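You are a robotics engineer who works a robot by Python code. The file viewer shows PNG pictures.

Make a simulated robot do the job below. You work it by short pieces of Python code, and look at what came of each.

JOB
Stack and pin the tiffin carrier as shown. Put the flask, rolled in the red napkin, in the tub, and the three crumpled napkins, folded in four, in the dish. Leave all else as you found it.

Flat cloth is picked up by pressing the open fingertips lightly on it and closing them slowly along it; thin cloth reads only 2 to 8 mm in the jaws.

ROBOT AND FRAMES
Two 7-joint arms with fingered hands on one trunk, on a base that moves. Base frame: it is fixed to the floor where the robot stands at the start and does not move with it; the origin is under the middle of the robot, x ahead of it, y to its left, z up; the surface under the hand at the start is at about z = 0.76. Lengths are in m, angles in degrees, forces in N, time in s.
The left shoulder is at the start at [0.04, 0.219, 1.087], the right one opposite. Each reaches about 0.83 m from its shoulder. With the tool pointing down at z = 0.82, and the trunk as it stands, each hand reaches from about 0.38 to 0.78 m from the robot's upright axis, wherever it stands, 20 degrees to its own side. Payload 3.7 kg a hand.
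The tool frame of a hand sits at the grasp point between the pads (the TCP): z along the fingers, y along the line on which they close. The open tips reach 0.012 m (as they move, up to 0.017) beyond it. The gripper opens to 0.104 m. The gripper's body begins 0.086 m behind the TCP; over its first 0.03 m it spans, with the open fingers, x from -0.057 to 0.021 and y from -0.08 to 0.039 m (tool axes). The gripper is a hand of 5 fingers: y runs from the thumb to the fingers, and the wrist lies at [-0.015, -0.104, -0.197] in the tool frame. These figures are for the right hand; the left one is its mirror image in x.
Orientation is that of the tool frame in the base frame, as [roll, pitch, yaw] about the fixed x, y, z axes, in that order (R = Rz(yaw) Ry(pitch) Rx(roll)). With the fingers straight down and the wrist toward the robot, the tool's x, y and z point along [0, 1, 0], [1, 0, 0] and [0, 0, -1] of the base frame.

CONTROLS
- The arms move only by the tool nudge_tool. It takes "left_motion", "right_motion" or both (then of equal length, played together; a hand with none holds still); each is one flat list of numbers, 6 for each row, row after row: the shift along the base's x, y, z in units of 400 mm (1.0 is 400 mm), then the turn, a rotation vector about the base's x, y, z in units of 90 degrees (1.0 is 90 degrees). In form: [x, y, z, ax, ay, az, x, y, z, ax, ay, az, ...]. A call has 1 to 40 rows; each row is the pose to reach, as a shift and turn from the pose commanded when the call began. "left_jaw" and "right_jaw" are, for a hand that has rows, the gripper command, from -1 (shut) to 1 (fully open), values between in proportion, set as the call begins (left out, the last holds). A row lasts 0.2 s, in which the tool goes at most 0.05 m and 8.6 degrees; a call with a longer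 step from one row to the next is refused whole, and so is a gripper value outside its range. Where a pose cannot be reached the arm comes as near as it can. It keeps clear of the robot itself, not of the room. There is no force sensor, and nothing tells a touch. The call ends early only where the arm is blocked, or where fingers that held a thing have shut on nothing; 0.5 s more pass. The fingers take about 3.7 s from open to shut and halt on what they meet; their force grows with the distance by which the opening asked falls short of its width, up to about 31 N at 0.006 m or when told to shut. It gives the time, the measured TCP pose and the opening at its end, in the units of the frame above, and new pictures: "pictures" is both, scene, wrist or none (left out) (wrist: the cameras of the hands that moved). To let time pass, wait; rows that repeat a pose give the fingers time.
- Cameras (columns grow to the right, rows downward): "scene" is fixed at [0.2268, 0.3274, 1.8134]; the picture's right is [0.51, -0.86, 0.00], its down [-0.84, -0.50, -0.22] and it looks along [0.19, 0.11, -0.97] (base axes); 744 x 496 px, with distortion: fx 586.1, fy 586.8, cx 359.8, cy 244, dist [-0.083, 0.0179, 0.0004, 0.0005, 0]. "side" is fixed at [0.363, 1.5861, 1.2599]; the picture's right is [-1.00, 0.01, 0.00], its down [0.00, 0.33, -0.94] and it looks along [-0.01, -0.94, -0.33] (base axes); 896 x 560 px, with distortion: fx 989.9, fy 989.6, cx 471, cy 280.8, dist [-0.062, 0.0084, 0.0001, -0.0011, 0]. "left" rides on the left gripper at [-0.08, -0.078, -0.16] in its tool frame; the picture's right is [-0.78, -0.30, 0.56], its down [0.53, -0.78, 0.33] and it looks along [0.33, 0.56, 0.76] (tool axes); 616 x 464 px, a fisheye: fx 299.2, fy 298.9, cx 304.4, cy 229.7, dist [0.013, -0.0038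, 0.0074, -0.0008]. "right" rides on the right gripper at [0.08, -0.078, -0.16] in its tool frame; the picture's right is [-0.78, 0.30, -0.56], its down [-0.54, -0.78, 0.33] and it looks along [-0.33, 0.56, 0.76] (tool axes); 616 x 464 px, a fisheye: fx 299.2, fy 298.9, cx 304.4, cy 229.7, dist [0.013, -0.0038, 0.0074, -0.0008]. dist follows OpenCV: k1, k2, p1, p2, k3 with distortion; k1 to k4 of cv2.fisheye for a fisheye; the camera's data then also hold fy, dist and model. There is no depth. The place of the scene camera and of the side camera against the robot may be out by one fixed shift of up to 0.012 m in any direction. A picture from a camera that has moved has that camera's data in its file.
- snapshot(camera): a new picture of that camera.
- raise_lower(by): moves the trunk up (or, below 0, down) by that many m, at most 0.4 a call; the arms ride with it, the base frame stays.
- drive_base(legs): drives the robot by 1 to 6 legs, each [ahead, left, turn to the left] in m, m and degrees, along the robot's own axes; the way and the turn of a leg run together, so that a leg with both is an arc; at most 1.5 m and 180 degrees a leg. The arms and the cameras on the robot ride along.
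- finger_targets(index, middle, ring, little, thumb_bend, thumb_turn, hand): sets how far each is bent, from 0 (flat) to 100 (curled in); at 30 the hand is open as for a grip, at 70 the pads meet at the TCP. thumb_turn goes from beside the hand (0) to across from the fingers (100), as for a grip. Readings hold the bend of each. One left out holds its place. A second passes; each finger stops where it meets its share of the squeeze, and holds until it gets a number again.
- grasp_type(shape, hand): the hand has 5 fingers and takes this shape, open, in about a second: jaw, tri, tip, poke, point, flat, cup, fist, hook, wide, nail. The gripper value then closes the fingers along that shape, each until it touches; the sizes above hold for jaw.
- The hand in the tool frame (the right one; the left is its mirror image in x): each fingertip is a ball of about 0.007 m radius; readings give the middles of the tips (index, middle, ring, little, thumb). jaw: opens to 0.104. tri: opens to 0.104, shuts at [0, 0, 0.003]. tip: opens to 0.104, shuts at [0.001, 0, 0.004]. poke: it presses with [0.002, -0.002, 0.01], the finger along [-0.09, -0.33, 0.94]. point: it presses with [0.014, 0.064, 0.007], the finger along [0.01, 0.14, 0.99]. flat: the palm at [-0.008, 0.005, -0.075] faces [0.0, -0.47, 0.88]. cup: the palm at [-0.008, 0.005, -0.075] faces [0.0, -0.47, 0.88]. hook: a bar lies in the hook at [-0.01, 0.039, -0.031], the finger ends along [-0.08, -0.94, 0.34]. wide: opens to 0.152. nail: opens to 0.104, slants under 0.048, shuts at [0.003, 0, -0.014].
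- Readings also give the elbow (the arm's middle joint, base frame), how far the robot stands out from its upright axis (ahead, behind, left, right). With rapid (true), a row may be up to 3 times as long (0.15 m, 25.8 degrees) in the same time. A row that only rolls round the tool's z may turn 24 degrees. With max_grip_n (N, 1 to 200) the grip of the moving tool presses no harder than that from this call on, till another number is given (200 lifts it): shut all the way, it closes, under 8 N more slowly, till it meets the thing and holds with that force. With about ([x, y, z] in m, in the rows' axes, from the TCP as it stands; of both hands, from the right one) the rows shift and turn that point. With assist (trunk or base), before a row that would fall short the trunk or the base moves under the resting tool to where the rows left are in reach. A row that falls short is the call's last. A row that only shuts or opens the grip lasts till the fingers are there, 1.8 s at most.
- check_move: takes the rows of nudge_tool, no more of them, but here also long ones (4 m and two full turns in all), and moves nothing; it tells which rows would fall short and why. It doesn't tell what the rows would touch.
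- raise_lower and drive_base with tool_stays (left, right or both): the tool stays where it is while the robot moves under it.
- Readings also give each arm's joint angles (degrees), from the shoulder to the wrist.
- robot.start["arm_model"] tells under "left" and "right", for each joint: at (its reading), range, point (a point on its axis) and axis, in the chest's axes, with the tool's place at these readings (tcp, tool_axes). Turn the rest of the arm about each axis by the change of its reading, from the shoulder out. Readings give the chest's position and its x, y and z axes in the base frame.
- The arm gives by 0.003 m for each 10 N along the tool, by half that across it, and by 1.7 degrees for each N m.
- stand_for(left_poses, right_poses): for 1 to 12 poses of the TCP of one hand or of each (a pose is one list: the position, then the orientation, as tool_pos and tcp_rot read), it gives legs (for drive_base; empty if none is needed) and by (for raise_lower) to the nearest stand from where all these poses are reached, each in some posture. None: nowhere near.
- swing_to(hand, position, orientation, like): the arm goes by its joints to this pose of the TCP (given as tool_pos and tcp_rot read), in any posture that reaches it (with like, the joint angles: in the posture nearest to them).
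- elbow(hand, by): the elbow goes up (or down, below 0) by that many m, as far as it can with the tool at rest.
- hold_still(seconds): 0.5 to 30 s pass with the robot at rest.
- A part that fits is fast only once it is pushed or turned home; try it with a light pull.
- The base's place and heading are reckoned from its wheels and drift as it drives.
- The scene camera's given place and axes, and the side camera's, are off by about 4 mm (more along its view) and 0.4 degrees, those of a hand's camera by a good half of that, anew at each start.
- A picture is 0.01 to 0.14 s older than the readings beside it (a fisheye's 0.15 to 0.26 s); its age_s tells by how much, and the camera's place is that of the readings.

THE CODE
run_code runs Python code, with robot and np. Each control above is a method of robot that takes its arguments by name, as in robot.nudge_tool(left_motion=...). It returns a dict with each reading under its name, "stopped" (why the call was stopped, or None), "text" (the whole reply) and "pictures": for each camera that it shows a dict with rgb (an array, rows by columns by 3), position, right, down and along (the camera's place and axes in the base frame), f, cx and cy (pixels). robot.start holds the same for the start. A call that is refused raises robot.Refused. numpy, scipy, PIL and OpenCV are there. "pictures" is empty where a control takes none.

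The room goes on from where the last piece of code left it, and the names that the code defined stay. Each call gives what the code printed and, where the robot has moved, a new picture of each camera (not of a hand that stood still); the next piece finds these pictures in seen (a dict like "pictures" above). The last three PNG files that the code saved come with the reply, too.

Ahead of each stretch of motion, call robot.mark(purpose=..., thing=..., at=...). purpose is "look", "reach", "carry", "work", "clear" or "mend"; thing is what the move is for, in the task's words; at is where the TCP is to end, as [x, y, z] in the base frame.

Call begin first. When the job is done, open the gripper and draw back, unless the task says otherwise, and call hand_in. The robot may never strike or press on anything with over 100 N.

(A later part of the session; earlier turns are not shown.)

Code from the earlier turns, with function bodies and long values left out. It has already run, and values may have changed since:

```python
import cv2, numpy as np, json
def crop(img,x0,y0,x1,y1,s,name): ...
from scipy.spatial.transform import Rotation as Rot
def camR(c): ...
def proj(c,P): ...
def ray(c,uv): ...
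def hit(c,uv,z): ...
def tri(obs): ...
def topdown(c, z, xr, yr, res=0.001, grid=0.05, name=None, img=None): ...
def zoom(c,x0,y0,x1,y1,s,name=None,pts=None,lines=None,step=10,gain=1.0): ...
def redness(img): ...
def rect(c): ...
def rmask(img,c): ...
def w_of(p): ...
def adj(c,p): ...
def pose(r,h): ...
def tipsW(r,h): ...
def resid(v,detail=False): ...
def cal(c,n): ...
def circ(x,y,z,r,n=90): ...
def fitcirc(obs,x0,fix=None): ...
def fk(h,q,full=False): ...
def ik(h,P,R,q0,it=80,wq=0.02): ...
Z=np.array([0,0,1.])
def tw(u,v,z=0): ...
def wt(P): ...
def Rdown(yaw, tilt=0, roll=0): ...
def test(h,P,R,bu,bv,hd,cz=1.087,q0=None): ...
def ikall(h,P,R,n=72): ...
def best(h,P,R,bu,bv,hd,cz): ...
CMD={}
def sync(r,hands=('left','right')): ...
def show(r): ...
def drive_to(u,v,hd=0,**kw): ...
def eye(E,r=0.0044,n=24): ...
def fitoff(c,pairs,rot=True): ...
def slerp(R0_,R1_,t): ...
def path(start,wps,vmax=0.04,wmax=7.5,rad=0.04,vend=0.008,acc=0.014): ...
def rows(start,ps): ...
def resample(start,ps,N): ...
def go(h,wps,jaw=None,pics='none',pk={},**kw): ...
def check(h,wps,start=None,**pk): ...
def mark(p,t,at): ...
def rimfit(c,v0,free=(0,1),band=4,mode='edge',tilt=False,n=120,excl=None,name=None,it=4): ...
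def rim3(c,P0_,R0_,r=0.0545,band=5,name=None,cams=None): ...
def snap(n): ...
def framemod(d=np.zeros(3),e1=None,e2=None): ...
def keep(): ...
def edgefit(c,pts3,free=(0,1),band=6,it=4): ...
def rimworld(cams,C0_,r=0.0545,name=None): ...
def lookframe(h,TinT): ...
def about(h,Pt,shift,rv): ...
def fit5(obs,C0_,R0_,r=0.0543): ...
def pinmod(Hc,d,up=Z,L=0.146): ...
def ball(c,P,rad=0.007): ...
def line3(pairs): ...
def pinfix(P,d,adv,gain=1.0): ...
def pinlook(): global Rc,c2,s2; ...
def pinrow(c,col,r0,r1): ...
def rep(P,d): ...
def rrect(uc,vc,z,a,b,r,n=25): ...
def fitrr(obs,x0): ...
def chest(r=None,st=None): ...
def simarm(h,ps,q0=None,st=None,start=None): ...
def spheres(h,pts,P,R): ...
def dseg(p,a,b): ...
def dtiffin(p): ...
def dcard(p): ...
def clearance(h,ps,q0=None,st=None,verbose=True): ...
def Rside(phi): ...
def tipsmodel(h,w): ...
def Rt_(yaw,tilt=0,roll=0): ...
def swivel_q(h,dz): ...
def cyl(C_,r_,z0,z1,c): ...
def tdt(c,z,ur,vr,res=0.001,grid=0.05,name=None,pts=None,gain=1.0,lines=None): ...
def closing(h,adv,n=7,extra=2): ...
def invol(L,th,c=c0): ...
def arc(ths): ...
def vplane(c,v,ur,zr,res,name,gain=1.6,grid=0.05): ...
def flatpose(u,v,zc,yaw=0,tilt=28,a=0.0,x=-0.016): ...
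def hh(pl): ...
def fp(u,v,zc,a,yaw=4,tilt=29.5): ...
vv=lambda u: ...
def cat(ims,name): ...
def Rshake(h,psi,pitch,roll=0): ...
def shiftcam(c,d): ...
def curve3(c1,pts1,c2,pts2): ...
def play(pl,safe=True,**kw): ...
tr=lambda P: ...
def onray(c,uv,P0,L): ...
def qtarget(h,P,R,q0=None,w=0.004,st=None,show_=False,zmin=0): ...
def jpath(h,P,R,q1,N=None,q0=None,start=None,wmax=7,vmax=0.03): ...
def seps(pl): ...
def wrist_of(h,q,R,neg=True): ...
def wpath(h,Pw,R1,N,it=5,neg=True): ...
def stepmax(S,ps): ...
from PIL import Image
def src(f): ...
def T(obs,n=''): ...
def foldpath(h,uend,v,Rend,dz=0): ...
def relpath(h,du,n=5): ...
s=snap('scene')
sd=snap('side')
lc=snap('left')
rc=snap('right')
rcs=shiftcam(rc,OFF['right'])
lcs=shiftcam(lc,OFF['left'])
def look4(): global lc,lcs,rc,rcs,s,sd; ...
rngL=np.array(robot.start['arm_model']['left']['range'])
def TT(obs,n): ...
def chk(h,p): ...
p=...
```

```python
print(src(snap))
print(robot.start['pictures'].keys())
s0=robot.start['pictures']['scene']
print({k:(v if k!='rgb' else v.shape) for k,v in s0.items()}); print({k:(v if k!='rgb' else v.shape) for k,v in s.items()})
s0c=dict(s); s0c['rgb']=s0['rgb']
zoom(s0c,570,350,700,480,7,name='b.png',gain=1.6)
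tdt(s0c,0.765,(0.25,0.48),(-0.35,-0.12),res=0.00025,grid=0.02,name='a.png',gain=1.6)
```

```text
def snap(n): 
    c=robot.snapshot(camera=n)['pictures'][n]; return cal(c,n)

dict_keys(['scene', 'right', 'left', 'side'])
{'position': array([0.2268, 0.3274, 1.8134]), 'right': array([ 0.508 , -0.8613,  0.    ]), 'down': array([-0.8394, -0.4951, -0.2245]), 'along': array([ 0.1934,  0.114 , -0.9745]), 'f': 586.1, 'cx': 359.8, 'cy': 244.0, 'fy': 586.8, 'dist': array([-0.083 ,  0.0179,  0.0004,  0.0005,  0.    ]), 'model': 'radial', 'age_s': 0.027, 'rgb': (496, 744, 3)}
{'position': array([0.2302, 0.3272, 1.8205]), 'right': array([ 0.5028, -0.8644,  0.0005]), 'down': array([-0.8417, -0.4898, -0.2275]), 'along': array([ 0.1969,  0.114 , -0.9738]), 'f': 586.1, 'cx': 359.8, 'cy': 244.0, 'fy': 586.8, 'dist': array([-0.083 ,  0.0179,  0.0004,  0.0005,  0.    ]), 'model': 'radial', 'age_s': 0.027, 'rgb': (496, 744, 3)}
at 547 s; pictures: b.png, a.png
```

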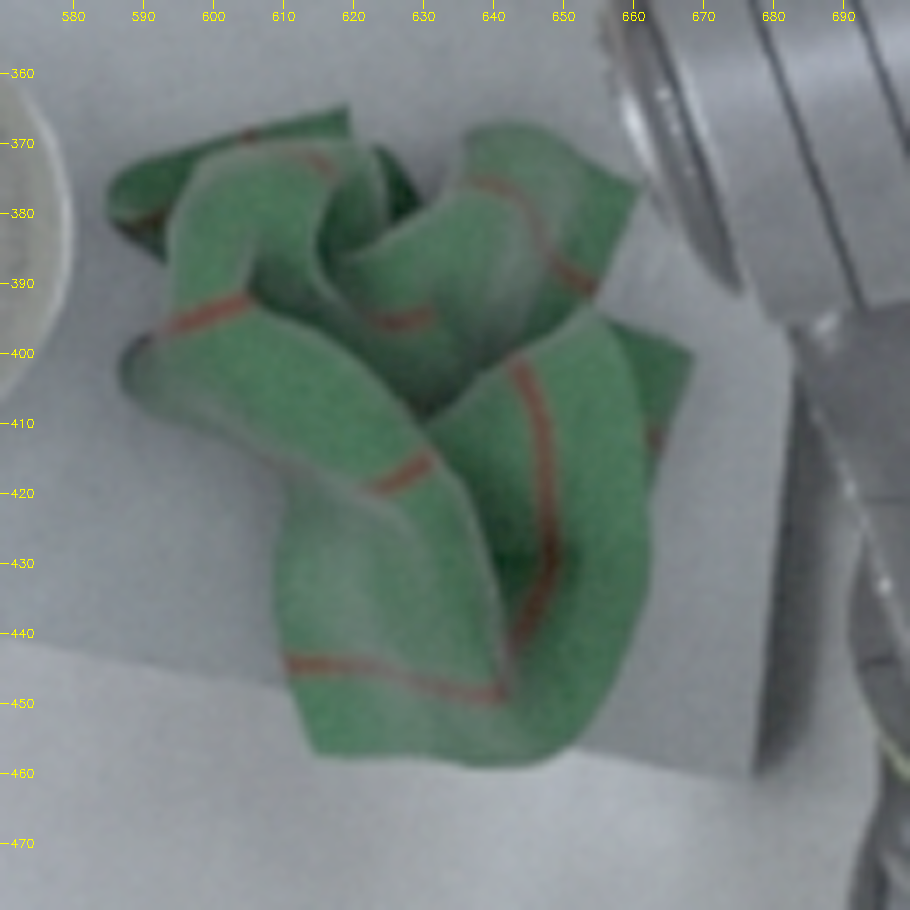

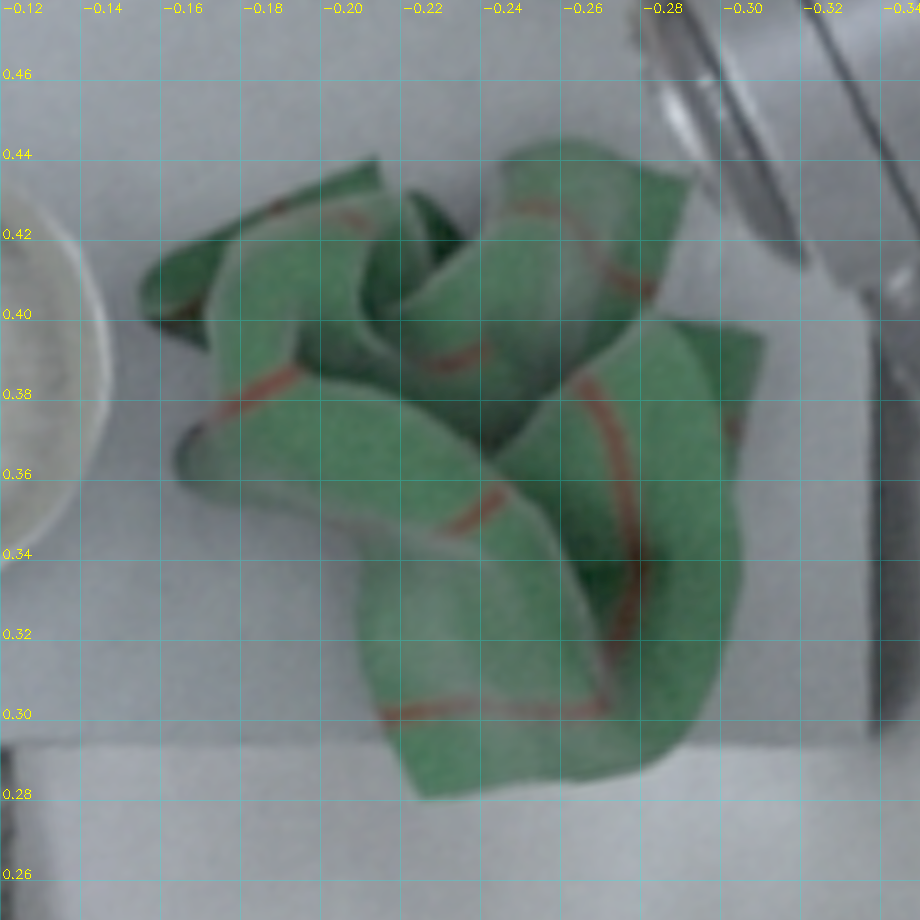

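```python
T([(s0c,(605,392)),(sd,(430,212))],'stripe top')
T([(s0c,(593.5,397)),(sd,(438,225))],'stripe side')
T([(s0c,(631,414.5)),(sd,(441,199))],'stripe2 top')
T([(s0c,(622,419.5)),(sd,(445,205))],'stripe2 side')
T([(s0c,(587,403)),(sd,(445,242))],'lobe foot')
T([(s0c,(614.5,457)),(sd,(477,230.5))],'C4')
T([(s0c,(614,371)),(sd,(406,221))],'stripe4')
T([(s0c,(643,368)),(sd,(384,230))],'far lobe')
for yaw in (-45,-30,-15,0,20,40):
  for tl in (0,-12):
    p=path(CMD['right'],[(tw(0.72,0.02,0.93),Rt_(5,8)),(tw(0.46,-0.16,0.90),Rt_(yaw,tl)),(tw(0.372,-0.195,0.86),Rt_(yaw,tl)),(tw(0.372,-0.195,0.785),Rt_(yaw,tl))])
    res,sim=clearance('right',p,verbose=False)
    print(yaw,tl,chk('right',p)[:150],res['wall'],np.round(sim[-1][0]) if sim else '')
```

```text
stripe top [ 0.3844 -0.1734  0.8153] [[-0.2, 0.3], [-0.3, -0.1]]
stripe side [ 0.3736 -0.1632  0.794 ] [[-0.1, 0.2], [-0.3, -0.0]]
stripe2 top [ 0.3535 -0.2169  0.825 ] [[-0.9, 1.5], [-1.6, -0.3]]
stripe2 side [ 0.3457 -0.2084  0.8151] [[0.1, -0.2], [0.2, 0.0]]
lobe foot [ 0.3618 -0.165   0.7623] [[-0.4, 0.7], [-0.8, -0.1]]
C4 [ 0.2802 -0.2287  0.7569] [[-0.1, 0.1], [-0.2, -0.0]]
stripe4 [ 0.423  -0.1911  0.7985] [[-0.4, 0.7], [-0.9, -0.2]]
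far lobe [ 0.4437 -0.2579  0.7656] [[0.1, -0.2], [0.3, 0.1]]
-45 0 right hand would fall short: row 12, 13, 14, 15, 16 (row 12: joint 4 at its end (1 is at the shoulder); short by 0.021 m and 3.0 degrees; another post (0.015, 'elbow', 10) [  64.  110. -146.  131.  -23.  -58.  143.]
-45 -12 every row is in reach (0.016, 'elbow', 10) [  89.  132. -143.  128.   16.  -44.   90.]
-30 0 every row is in reach (0.015, 'elbow', 9) [  94.  146. -146.  127.    3.  -31.   72.]
-30 -12 every row is in reach (0.016, 'elbow', 9) [  89.  135. -141.  126.   23.  -36.   68.]
-15 0 every row is in reach (0.015, 'elbow', 9) [  91.  143. -145.  123.    5.  -17.   62.]
-15 -12 every row is in reach (0.015, 'elbow', 9) [  88.  135. -140.  124.   33.  -28.   45.]
0 0 every row is in reach (0.016, 'elbow', 9) [  86.  138. -143.  119.   24.   -5.   37.]
0 -12 every row is in reach (0.015, 'elbow', 9) [  85.  133. -138.  121.   49.  -21.   19.]
20 0 every row is in reach (0.016, 'elbow', 8) [  35.  109. -123.  113.   79.   32.  -11.]
20 -12 every row is in reach (0.016, 'elbow', 9) [  80.  128. -135.  117.   83.  -17.  -27.]
40 0 every row is in reach (0.015, 'elbow', 8) [  96.  138. -137.  107.  121.  -38.  -90.]
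40 -12 every row is in reach (0.016, 'elbow', 9) [  87.  129. -135.  114.  100.  -30.  -63.]
at 547 s; pictures: scene, side
```

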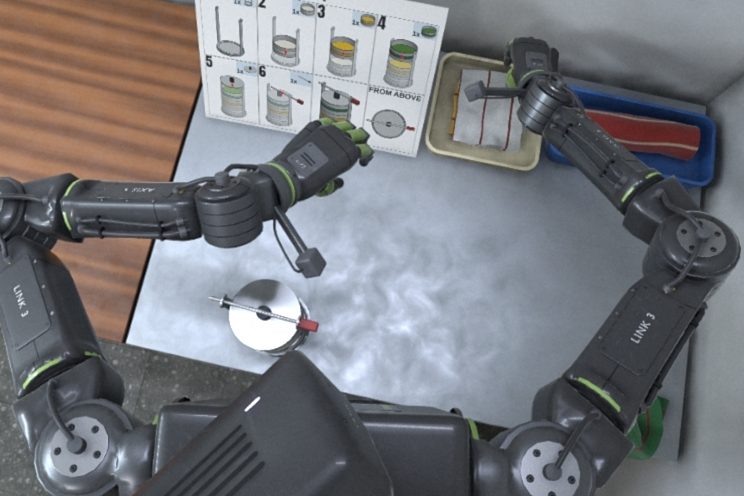

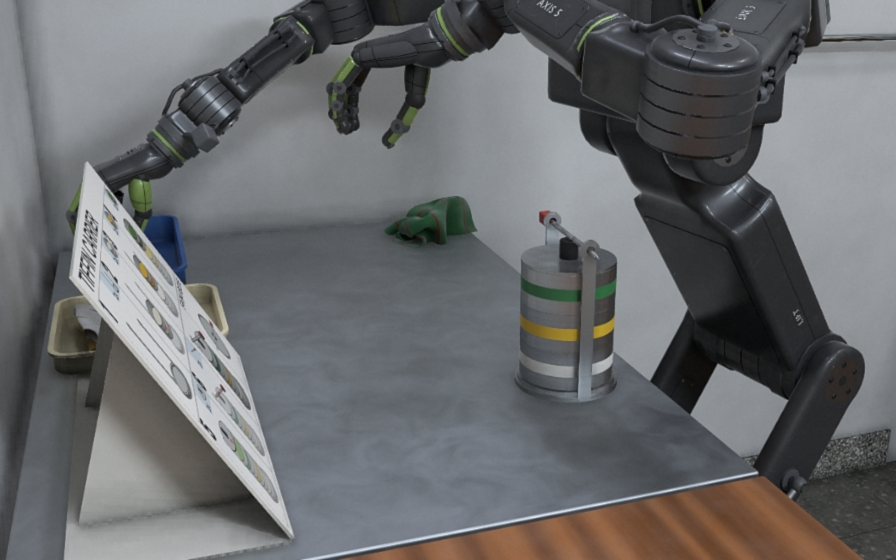

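```python
Rg=Rt_(-15,-8)
p=path(CMD['right'],[(tw(0.72,0.02,0.925),Rt_(0,6)),(tw(0.44,-0.165,0.90),Rg),(tw(0.362,-0.203,0.872),Rg)],rad=0.06,vend=0.008)
res,sim=clearance('right',p,verbose=False); print(res,np.round(sim[-1][0]),len(p))
mark('reach','green napkin',tw(0.360,-0.203,0.803))
r=play({'right':p},jaw={'right':0.045/0.052-1})
look4()
Image.fromarray(np.clip(255*(rc['rgb']/255.)**(1/1.5),0,255).astype(np.uint8)).resize((1232,928),Image.BICUBIC).save('a.png')
zoom(sd,360,130,520,260,7,name='b.png',gain=1.4)
```

```text
{'tiffin': (0.313, 'cam', 7), 'wall': (0.016, 'elbow', 9), 'card': (0.113, 'knuckle', 0), 'table': (0.158, 'knuckle', 17)} [  66.  142. -121.  133.   40.  -19.   46.] 18
t=551.1 stopped=None base=[0.0923, 0.3099, 28.3] chest z=1.209
  left [0.4617, 0.4791, 1.0602] [160.3, -0.1, 73.5] w=0.0281 jaw q [74, 36, -73, 133, 42, -67, 54] elbow(uvz) [0.41 0.7  1.14]
  right [0.4081, -0.0778, 0.8722] [-172.0, 0.1, 93.5] w=0.0456 tri q [66, 142, -121, 133, 40, -19, 46] elbow(uvz) [ 0.08 -0.19  1.3 ]
at 551 s; pictures: scene, right, side, a.png, b.png
```

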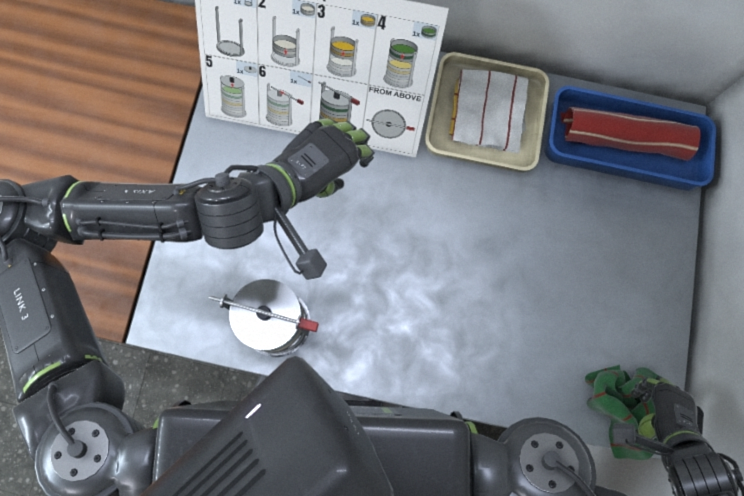

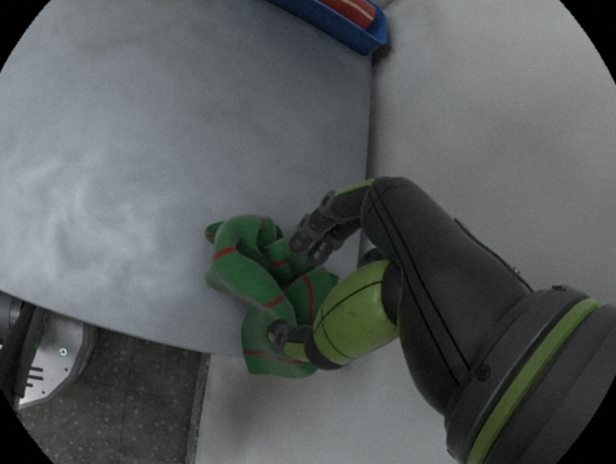

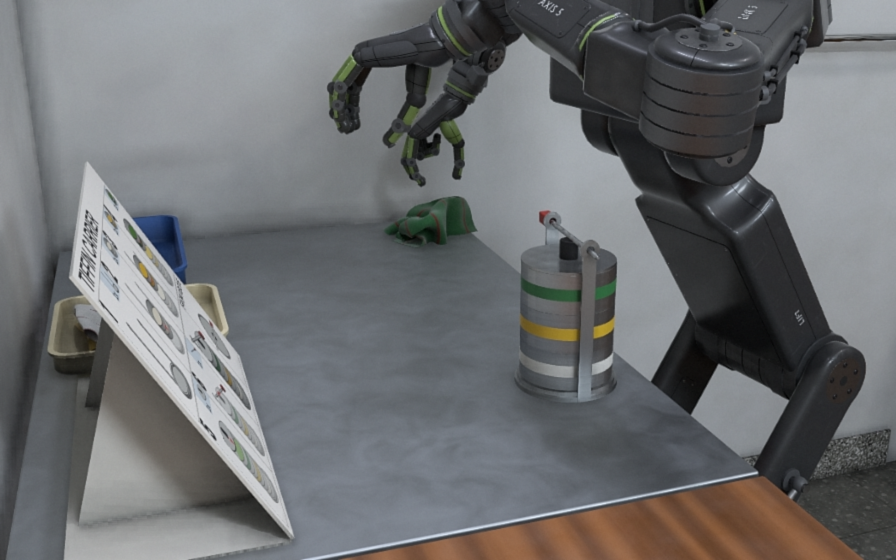

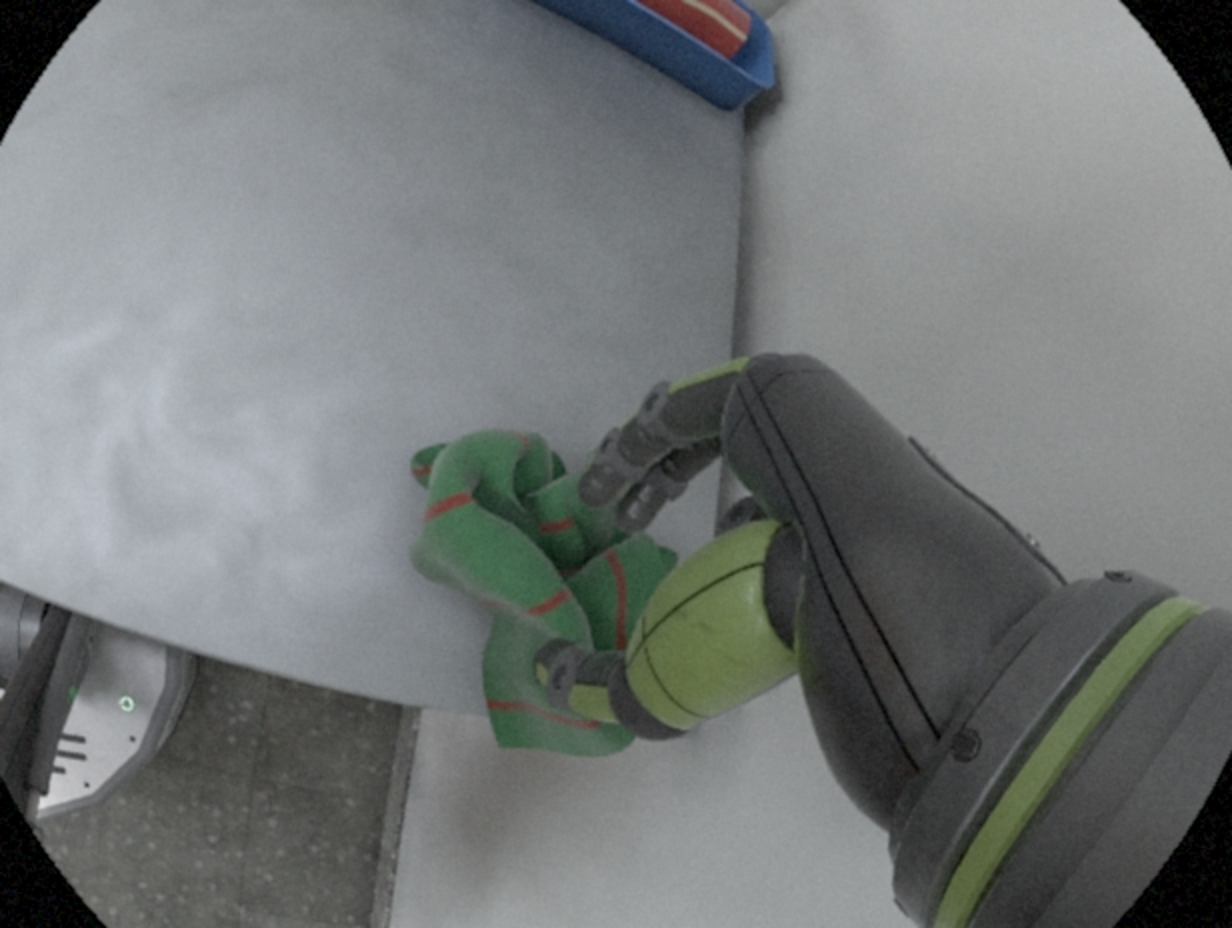

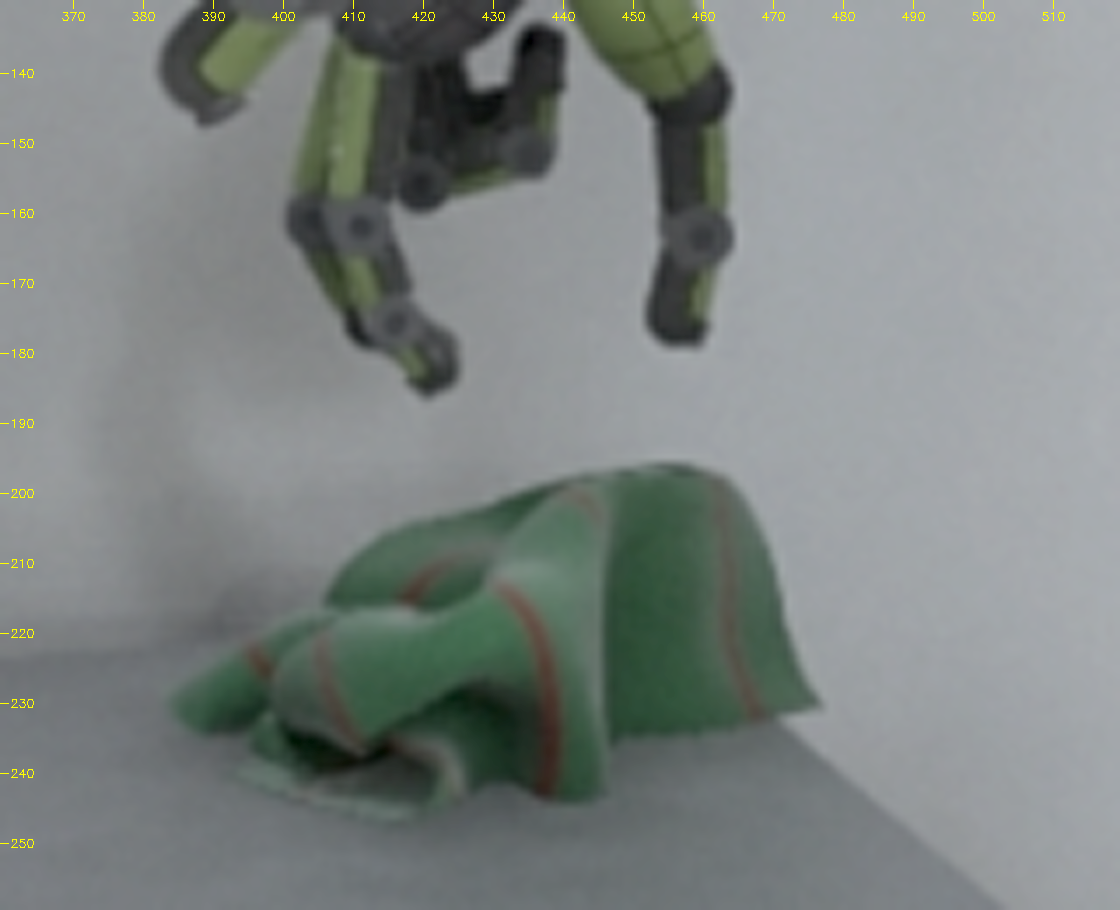

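```python
T([(s0c,(605,392)),(sd,(430,212)),(rcs,(235,249))],'stripe top')
T([(s0c,(631,414.5)),(sd,(441,199)),(rcs,(284,296))],'stripe2 top')
r=go('right',[(tw(0.364,-0.203,0.800),Rt_(-20,-6))],pk=dict(vmax=0.02,vend=0.005))
r=play({'right':closing('right',0.0,n=4,extra=5)},jaw={'right':-1},max_grip_n=20)
mark('carry','green napkin',tw(0.745,0.06,1.275))
r=go('right',[(tw(0.385,-0.195,0.88),Rt_(-15,-6))],pk=dict(vmax=0.018,vend=0.012))
look4()
cat([zoom(sd,360,130,520,260,5,gain=1.4),zoom(rc,170,200,400,430,3,gain=1.5)],'a.png')
```

```text
stripe top [ 0.3843 -0.1732  0.8152] [[-0.3, 0.4], [-0.2, -0.0], [0.4, -0.4]]
stripe2 top [ 0.3542 -0.2173  0.8254] [[-0.5, 1.1], [-2.1, -0.5], [-1.5, 1.6]]
t=553.2 stopped=None base=[0.0923, 0.3099, 28.3] chest z=1.210
  left [0.4617, 0.4792, 1.0603] [160.3, -0.1, 73.5] w=0.0281 jaw q [74, 36, -74, 133, 41, -66, 54] elbow(uvz) [0.41 0.7  1.14]
  right [0.4096, -0.0781, 0.8003] [-173.6, 0.1, 88.5] w=0.0456 tri q [86, 140, -139, 126, 21, -24, 57] elbow(uvz) [ 0.07 -0.2   1.21]
t=557.6 stopped=None base=[0.0923, 0.3099, 28.3] chest z=1.210
  left [0.4617, 0.4791, 1.0602] [160.3, -0.1, 73.5] w=0.0281 jaw q [74, 36, -74, 133, 41, -66, 54] elbow(uvz) [0.41 0.7  1.14]
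  right [0.4095, -0.0781, 0.8003] [-173.7, 0.1, 88.5] w=0.0000 tri q [86, 140, -139, 126, 21, -24, 57] elbow(uvz) [ 0.07 -0.2   1.21]
t=559.4 stopped=None base=[0.0923, 0.3099, 28.3] chest z=1.210
  left [0.462, 0.4794, 1.06] [160.3, -0.1, 73.5] w=0.0281 jaw q [74, 36, -74, 133, 41, -66, 54] elbow(uvz) [0.41 0.7  1.14]
  right [0.4272, -0.064, 0.8804] [-173.8, 0.0, 93.6] w=0.0000 tri q [65, 139, -118, 135, 33, -20, 56] elbow(uvz) [ 0.1 -0.2  1.3]
at 560 s; pictures: scene, right, side, a.png
```

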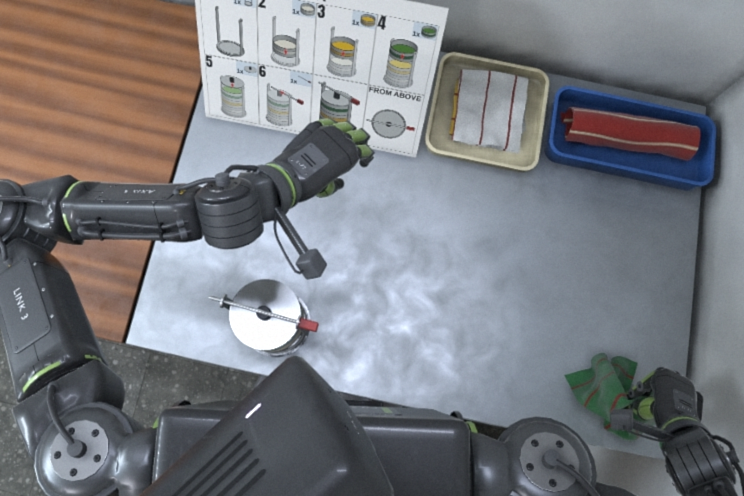

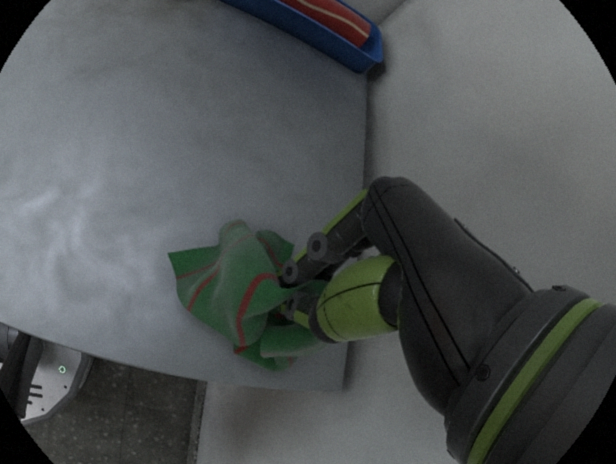

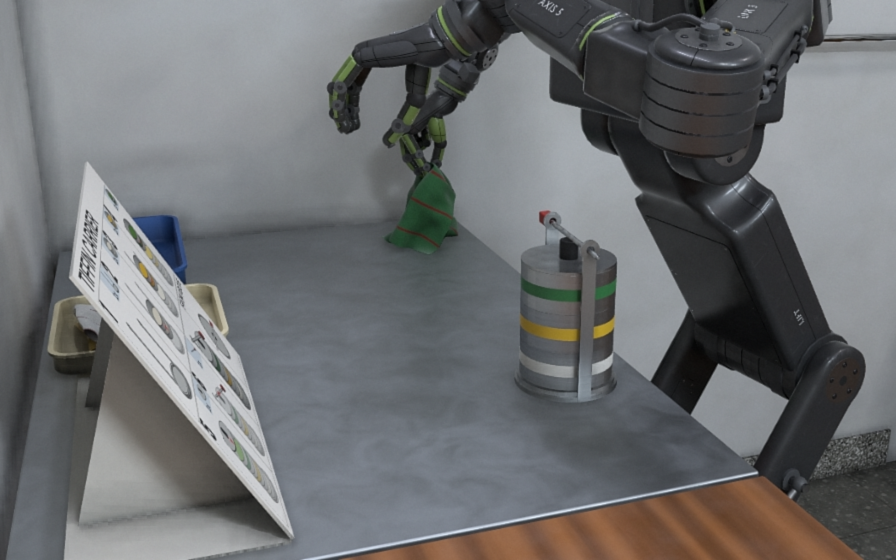

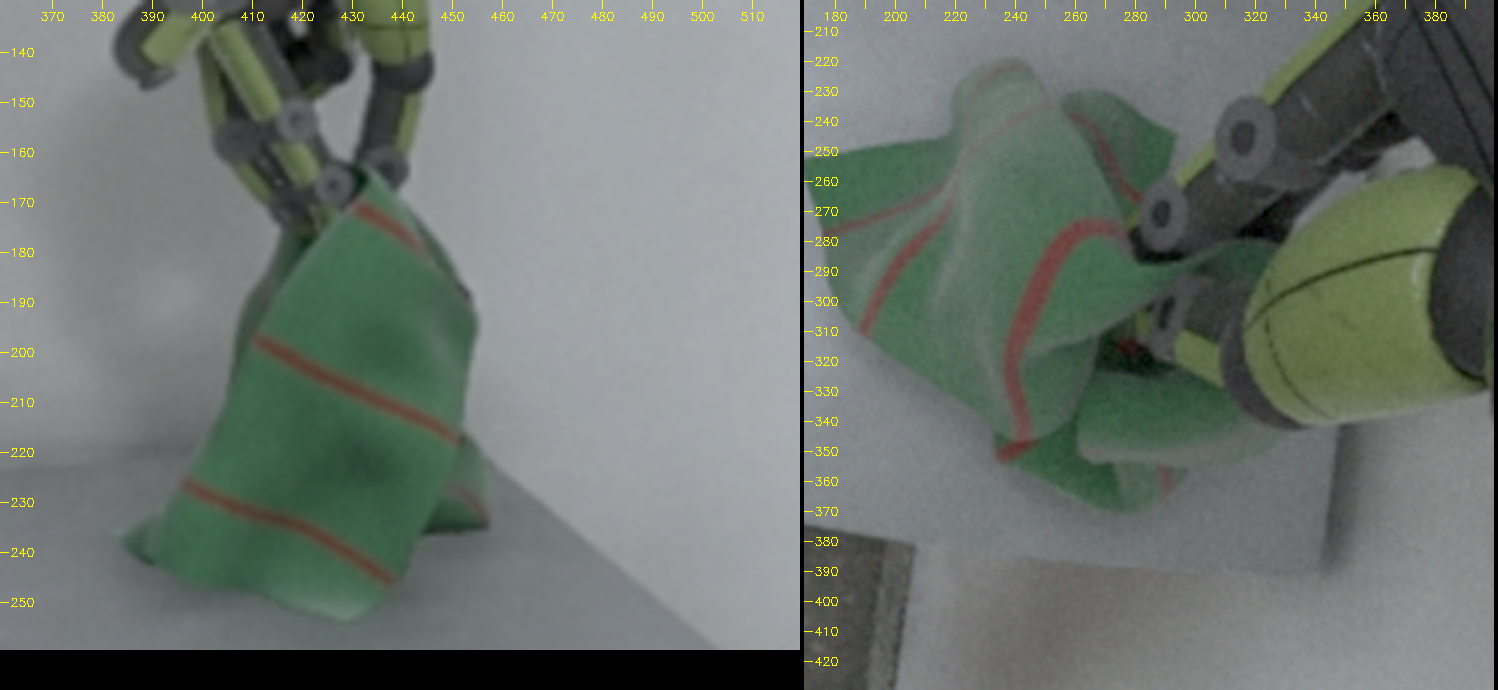

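```python
p=path(CMD['right'],[(tw(0.50,-0.13,1.00),Rt_(0,8)),(tw(0.66,0.0,1.18),Rt_(8,32)),(tw(0.745,0.06,1.26),Rt_(10,45))],vmax=0.032,wmax=5,rad=0.08,vend=0.005,acc=0.006)
res,sim=clearance('right',p,verbose=False); print(res,np.round(sim[-1][0]),len(p),hh({'right':p}))
r=play({'right':p})
look4()
cat([zoom(lc,250,0,616,330,3,gain=1.5),zoom(sd,130,0,330,230,4,gain=1.5)],'a.png')
```

```text
{'tiffin': (0.364, 'upper', 21), 'wall': (0.02, 'elbow', 15), 'card': (0.367, 'knuckle', 21), 'table': (0.177, 'knuckle', 0)} [ 57.  63. -22. 129.  37. -74.  47.] 22 (0.234, 'cam', 'cam', 18)
CHECK: right hand would fall short: row 6, 7, 8, 9, 10, 11, 12, 13, 14, 15, 16, 17 (row 6: joint 4 at its end (1 is at the shoulder); short by 0.011 m and 1.0 degrees; another posture of the arm reaches the last pose; with assist the robot looks for a place from which the rows are in reach)
right fingertips at the last pose, as now bent (base frame): [[0.684, 0.301, 1.257], [0.696, 0.286, 1.257], [0.657, 0.246, 1.303], [0.659, 0.234, 1.306], [0.684, 0.289, 1.25]]
Traceback (most recent call last):
  File "code271", line 4, in <module>
    r=play({'right':p})
  File "code130", line 8, in play
    return _play2(pl,**kw)
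  File "code29", line 9, in play
    print('CHECK:',c['text'][:700]); raise RuntimeError('not in reach; nothing moved')
                                     ^^^^^^^^^^^^^^^^^^^^^^^^^^^^^^^^^^^^^^^^^^^^^^^^^
RuntimeError: not in reach; nothing moved
at 563 s; pictures: scene, side
```

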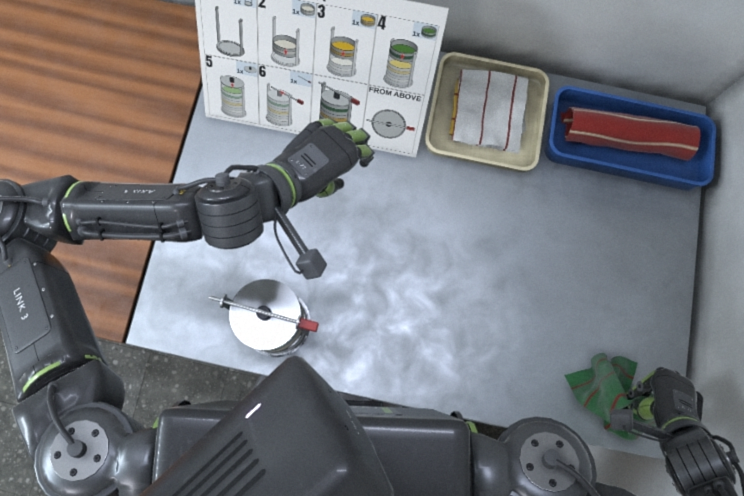

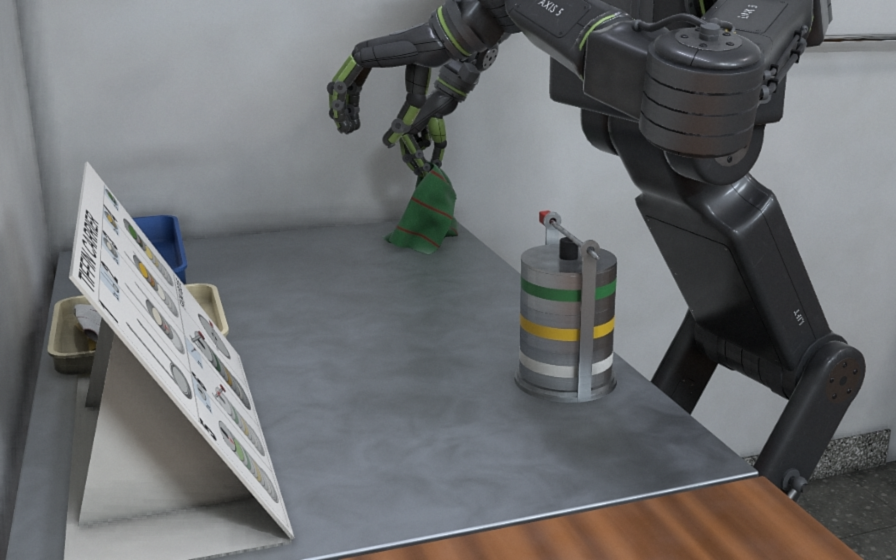

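```python
p=path(CMD['right'],[(tw(0.50,-0.15,0.955),Rt_(-5,-6)),(tw(0.66,-0.06,1.07),Rt_(5,10)),(tw(0.735,0.03,1.19),Rt_(10,32)),(tw(0.745,0.06,1.26),Rt_(10,45))],vmax=0.032,wmax=5,rad=0.08,vend=0.005,acc=0.006)
res,sim=clearance('right',p,verbose=False); print(res,np.round(sim[-1][0]),len(p),hh({'right':p}))
r=play({'right':p})
look4()
cat([zoom(lc,250,0,616,330,3,gain=1.5),zoom(sd,130,0,330,230,4,gain=1.5)],'a.png')
```

```text
{'tiffin': (0.374, 'upper', 21), 'wall': (0.018, 'elbow', 12), 'card': (0.332, 'knuckle', 16), 'table': (0.174, 'knuckle', 0)} [ 65.  69. -34. 129.  38. -69.  53.] 22 (0.235, 'cam', 'cam', 21)
t=572.2 stopped=None base=[0.0923, 0.3099, 28.3] chest z=1.211
  left [0.4625, 0.4799, 1.0598] [160.3, -0.1, 73.5] w=0.0281 jaw q [74, 36, -74, 133, 41, -67, 54] elbow(uvz) [0.41 0.7  1.14]
  right [0.6885, 0.2922, 1.2597] [135.2, 0.0, 118.4] w=0.0000 tri q [63, 70, -31, 130, 39, -69, 52] elbow(uvz) [ 0.43 -0.22  1.17]
at 573 s; pictures: scene, right, side, a.png
```

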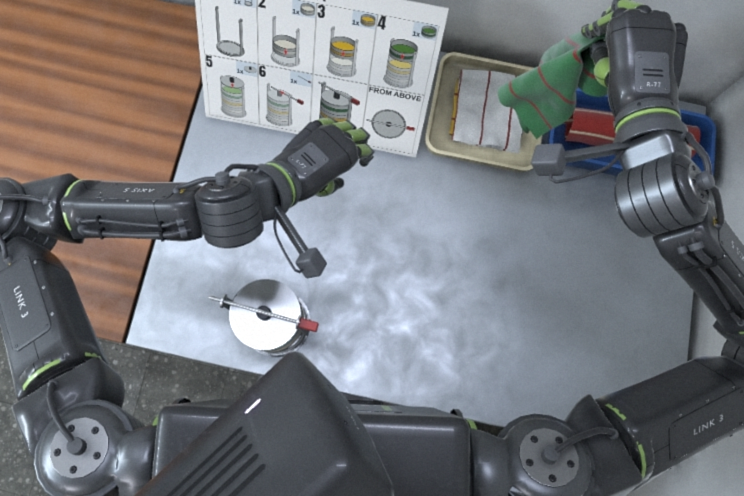

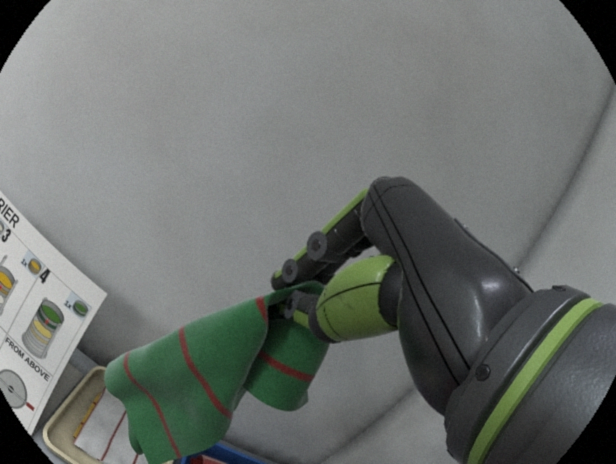

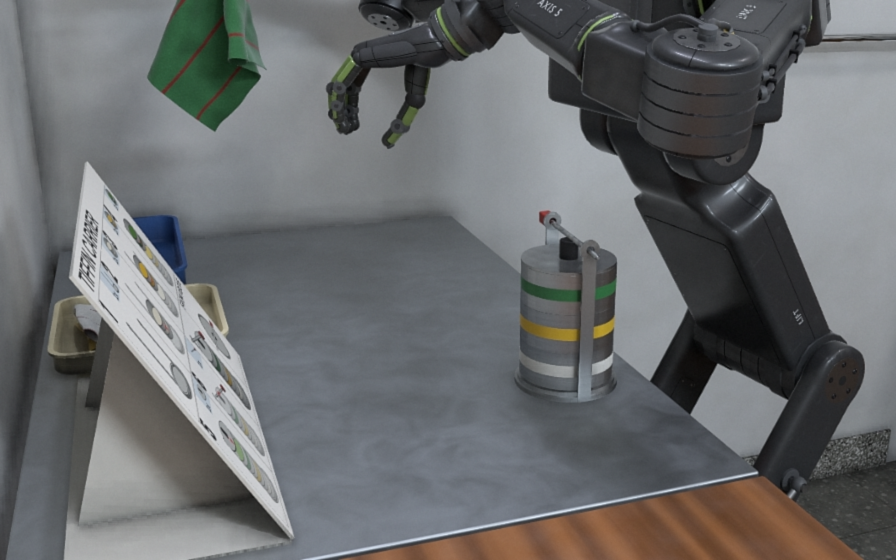

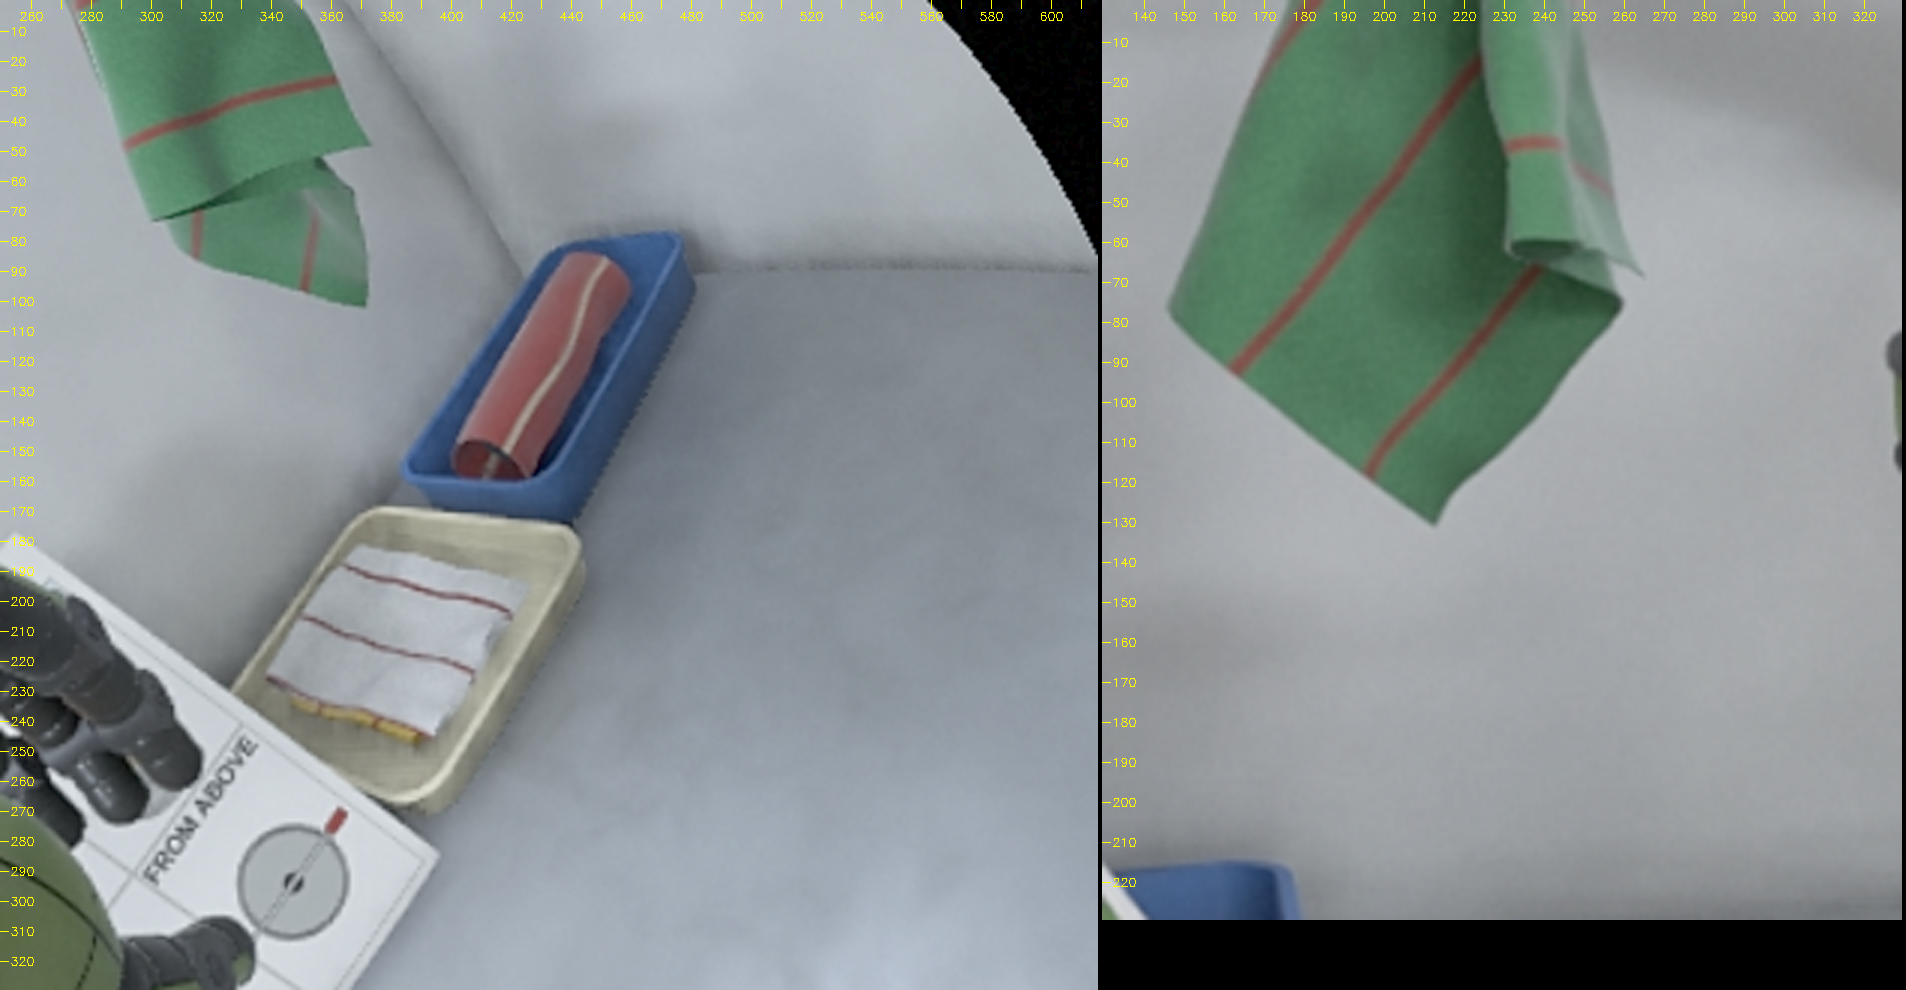

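```python
cat([zoom(s,485,20,615,150,6,gain=1.5),zoom(rc,90,270,350,464,4,gain=1.5)],'a.png')
C1=T([(lcs,(373,48.3)),(sd,(265,68.5)),(s,(537,138))],'C1')
S5=T([(lcs,(362,26.5)),(sd,(257.5,48.5)),(s,(548,126))],'s5 end')
F_=T([(lcs,(300,73)),(sd,(232,62))],'fold end')
C2=T([(lcs,(371.5,102)),(sd,(213,130.5))],'C2')
S2=T([(lcs,(351,97)),(sd,(196,118))],'C2 s')
S3=T([(lcs,(314.5,86)),(sd,(162,93))],'C2 s4')
```

```text
C1 [0.6774 0.0711 1.0979] [[0.6, -1.1], [-0.7, 0.3], [-0.9, 0.0]]
s5 end [0.6834 0.0629 1.1232] [[-1.6, 0.3], [-0.1, 0.1], [0.6, 1.2]]
fold end [0.7248 0.1378 1.1196] [[1.8, 2.3], [-0.6, -2.7]]
C2 [0.7482 0.0612 1.0205] [[0.1, 0.2], [-0.1, -0.2]]
C2 s [0.7688 0.0693 1.0396] [[0.1, 0.1], [-0.1, -0.2]]
C2 s4 [0.8085 0.0795 1.0764] [[0.5, 0.6], [-0.3, -0.9]]
at 573 s; pictures: a.png
```

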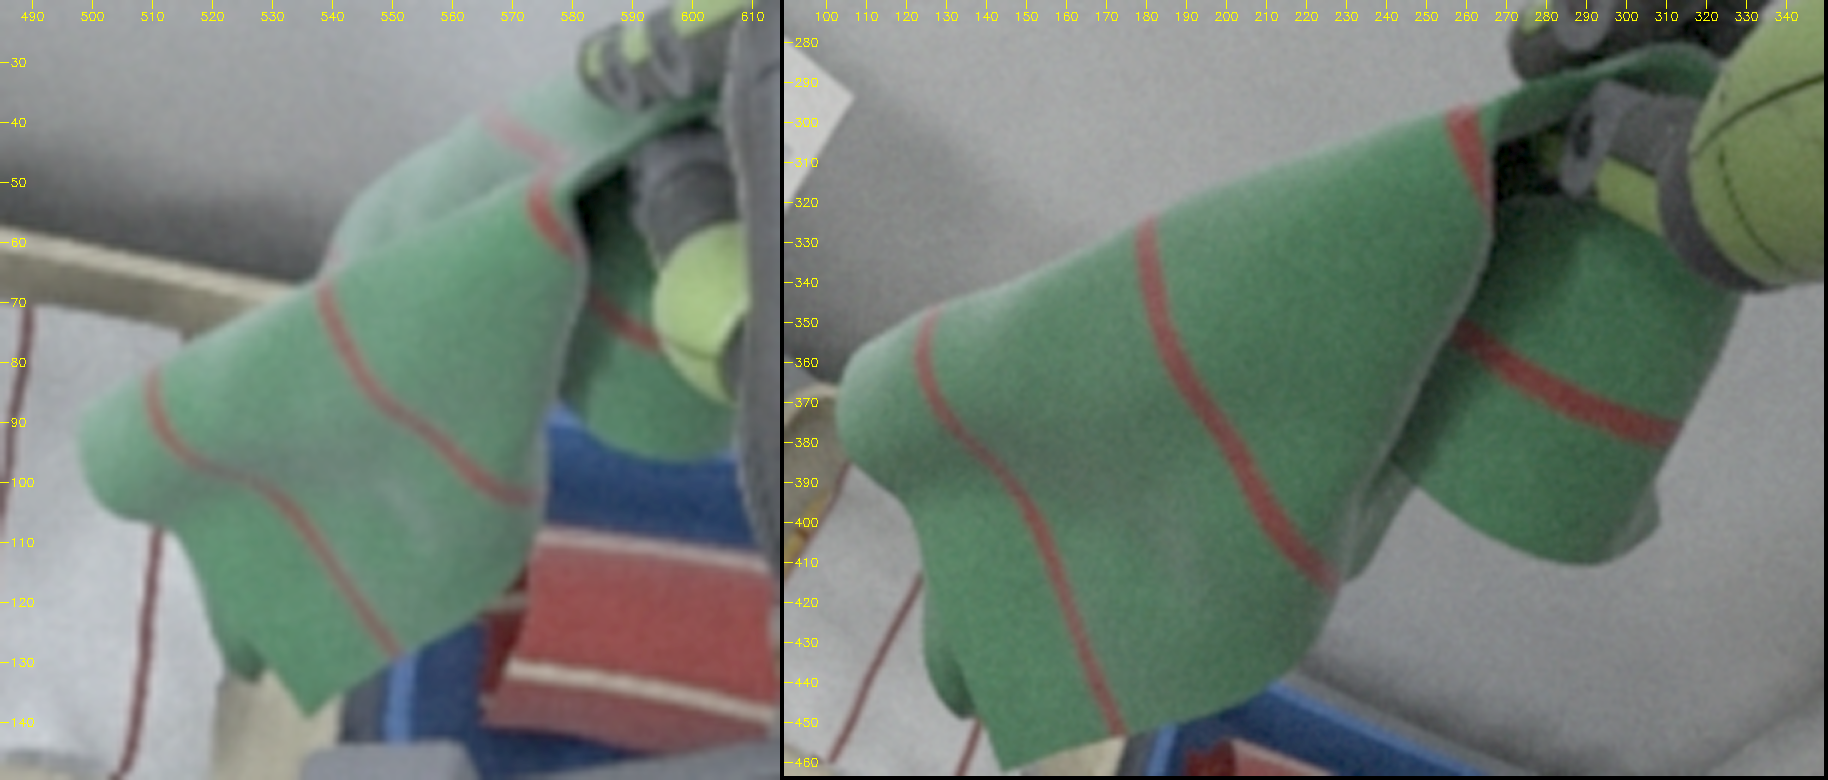

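```python
def rotz(P,c,d): 
    return c+Rot.from_euler('z',d,degrees=True).apply(P-c)
Pr=CMD['right'][0]
for yaw,pos in [(60,(0.70,0.08,1.32)),(75,(0.70,0.08,1.32)),(75,(0.68,0.10,1.36))]:
    pr=path(CMD['right'],[(tw(*pos),Rt_(yaw,45))],vmax=0.02,wmax=5)
    res,sim=clearance('right',pr,verbose=False)
    print('R',yaw,pos,chk('right',pr)[:120],res['wall'],np.round(sim[-1][0]))
    c2=rotz(C2,Pr,yaw-10)+tw(*pos)-Pr; psi=-163+yaw-10
    for pitch in (15,0,-15,-30,-45):
        R=Rshake('left',psi,pitch,0); G=c2+0.017*Z
        pl_=path(CMD['left'],[(G-0.07*R[:,2],R),(G,R)])
        res,sim=clearance('left',pl_,verbose=False)
        print('   L',psi,pitch,np.round(wt(G),3),chk('left',pl_)[:110],res['tiffin'][0],res['card'][0],np.round(sim[-1][0]))
print(rngL)
```

```text
R 60 (0.7, 0.08, 1.32) every row is in reach (0.04, 'elbow', 5) [ 65.  70. -22. 102. 117. -57. -19.]
   L -113 15 [0.701 0.083 1.097] every row is in reach 0.079 0.13 [ 63.  -1. -61.  69. 100. -38.  34.]
   L -113 0 [0.701 0.083 1.097] every row is in reach 0.036 0.116 [ 54.  -4. -55.  65. 114. -36.  20.]
   L -113 -15 [0.701 0.083 1.097] every row is in reach -0.001 0.107 [ 47.  -9. -48.  59. 128. -39.   7.]
   L -113 -30 [0.701 0.083 1.097] every row is in reach -0.024 0.099 [ 41. -15. -41.  52. 139. -45.  -3.]
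   L -113 -45 [0.701 0.083 1.097] every row is in reach -0.042 0.094 [ 39. -22. -36.  42. 150. -52. -12.]
R 75 (0.7, 0.08, 1.32) every row is in reach (0.039, 'elbow', 4) [ 70.  61. -23.  89. 128. -72. -33.]
   L -98 15 [0.7   0.083 1.097] every row is in reach 0.05 0.157 [ 57.   1. -61.  85.  57. -32.  76.]
   L -98 0 [0.7   0.083 1.097] every row is in reach 0.024 0.142 [ 52.   2. -63.  81.  73. -16.  65.]
   L -98 -15 [0.7   0.083 1.097] every row is in reach -0.047 0.13 [ 40.  -5. -52.  75. 114. -16.  18.]
   L -98 -30 [0.7   0.083 1.097] every row is in reach -0.051 0.121 [ 30. -16. -38.  67. 131. -28.  -7.]
   L -98 -45 [0.7   0.083 1.097] every row is in reach -0.046 0.117 [ 29. -22. -37.  55. 156. -39. -27.]
R 75 (0.68, 0.1, 1.36) every row is in reach (0.045, 'elbow', 4) [ 76.  58. -22.  91. 123. -73. -24.]
   L -98 15 [0.68  0.103 1.137] every row is in reach 0.068 0.193 [ 59.   5. -59.  93.  54. -37.  84.]
   L -98 0 [0.68  0.103 1.137] every row is in reach 0.024 0.178 [ 51.   5. -57.  92.  60. -24.  79.]
   L -98 -15 [0.68  0.103 1.137] every row is in reach -0.004 0.165 [ 50.   5. -64.  87. 102.  -4.  45.]
   L -98 -30 [0.68  0.103 1.137] every row is in reach -0.053 0.154 [ 31.  -9. -44.  81. 125. -19.   7.]
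   L -98 -45 [0.68  0.103 1.137] every row is in reach -0.057 0.148 [ 23. -20. -34.  72. 139. -31. -11.]
[[ -66.  170.]
 [ -23.  147.]
 [-147.  147.]
 [   2.  144.]
 [-164.  164.]
 [-115.  115.]
 [-172.  172.]]
at 574 s; pictures: scene, side
```

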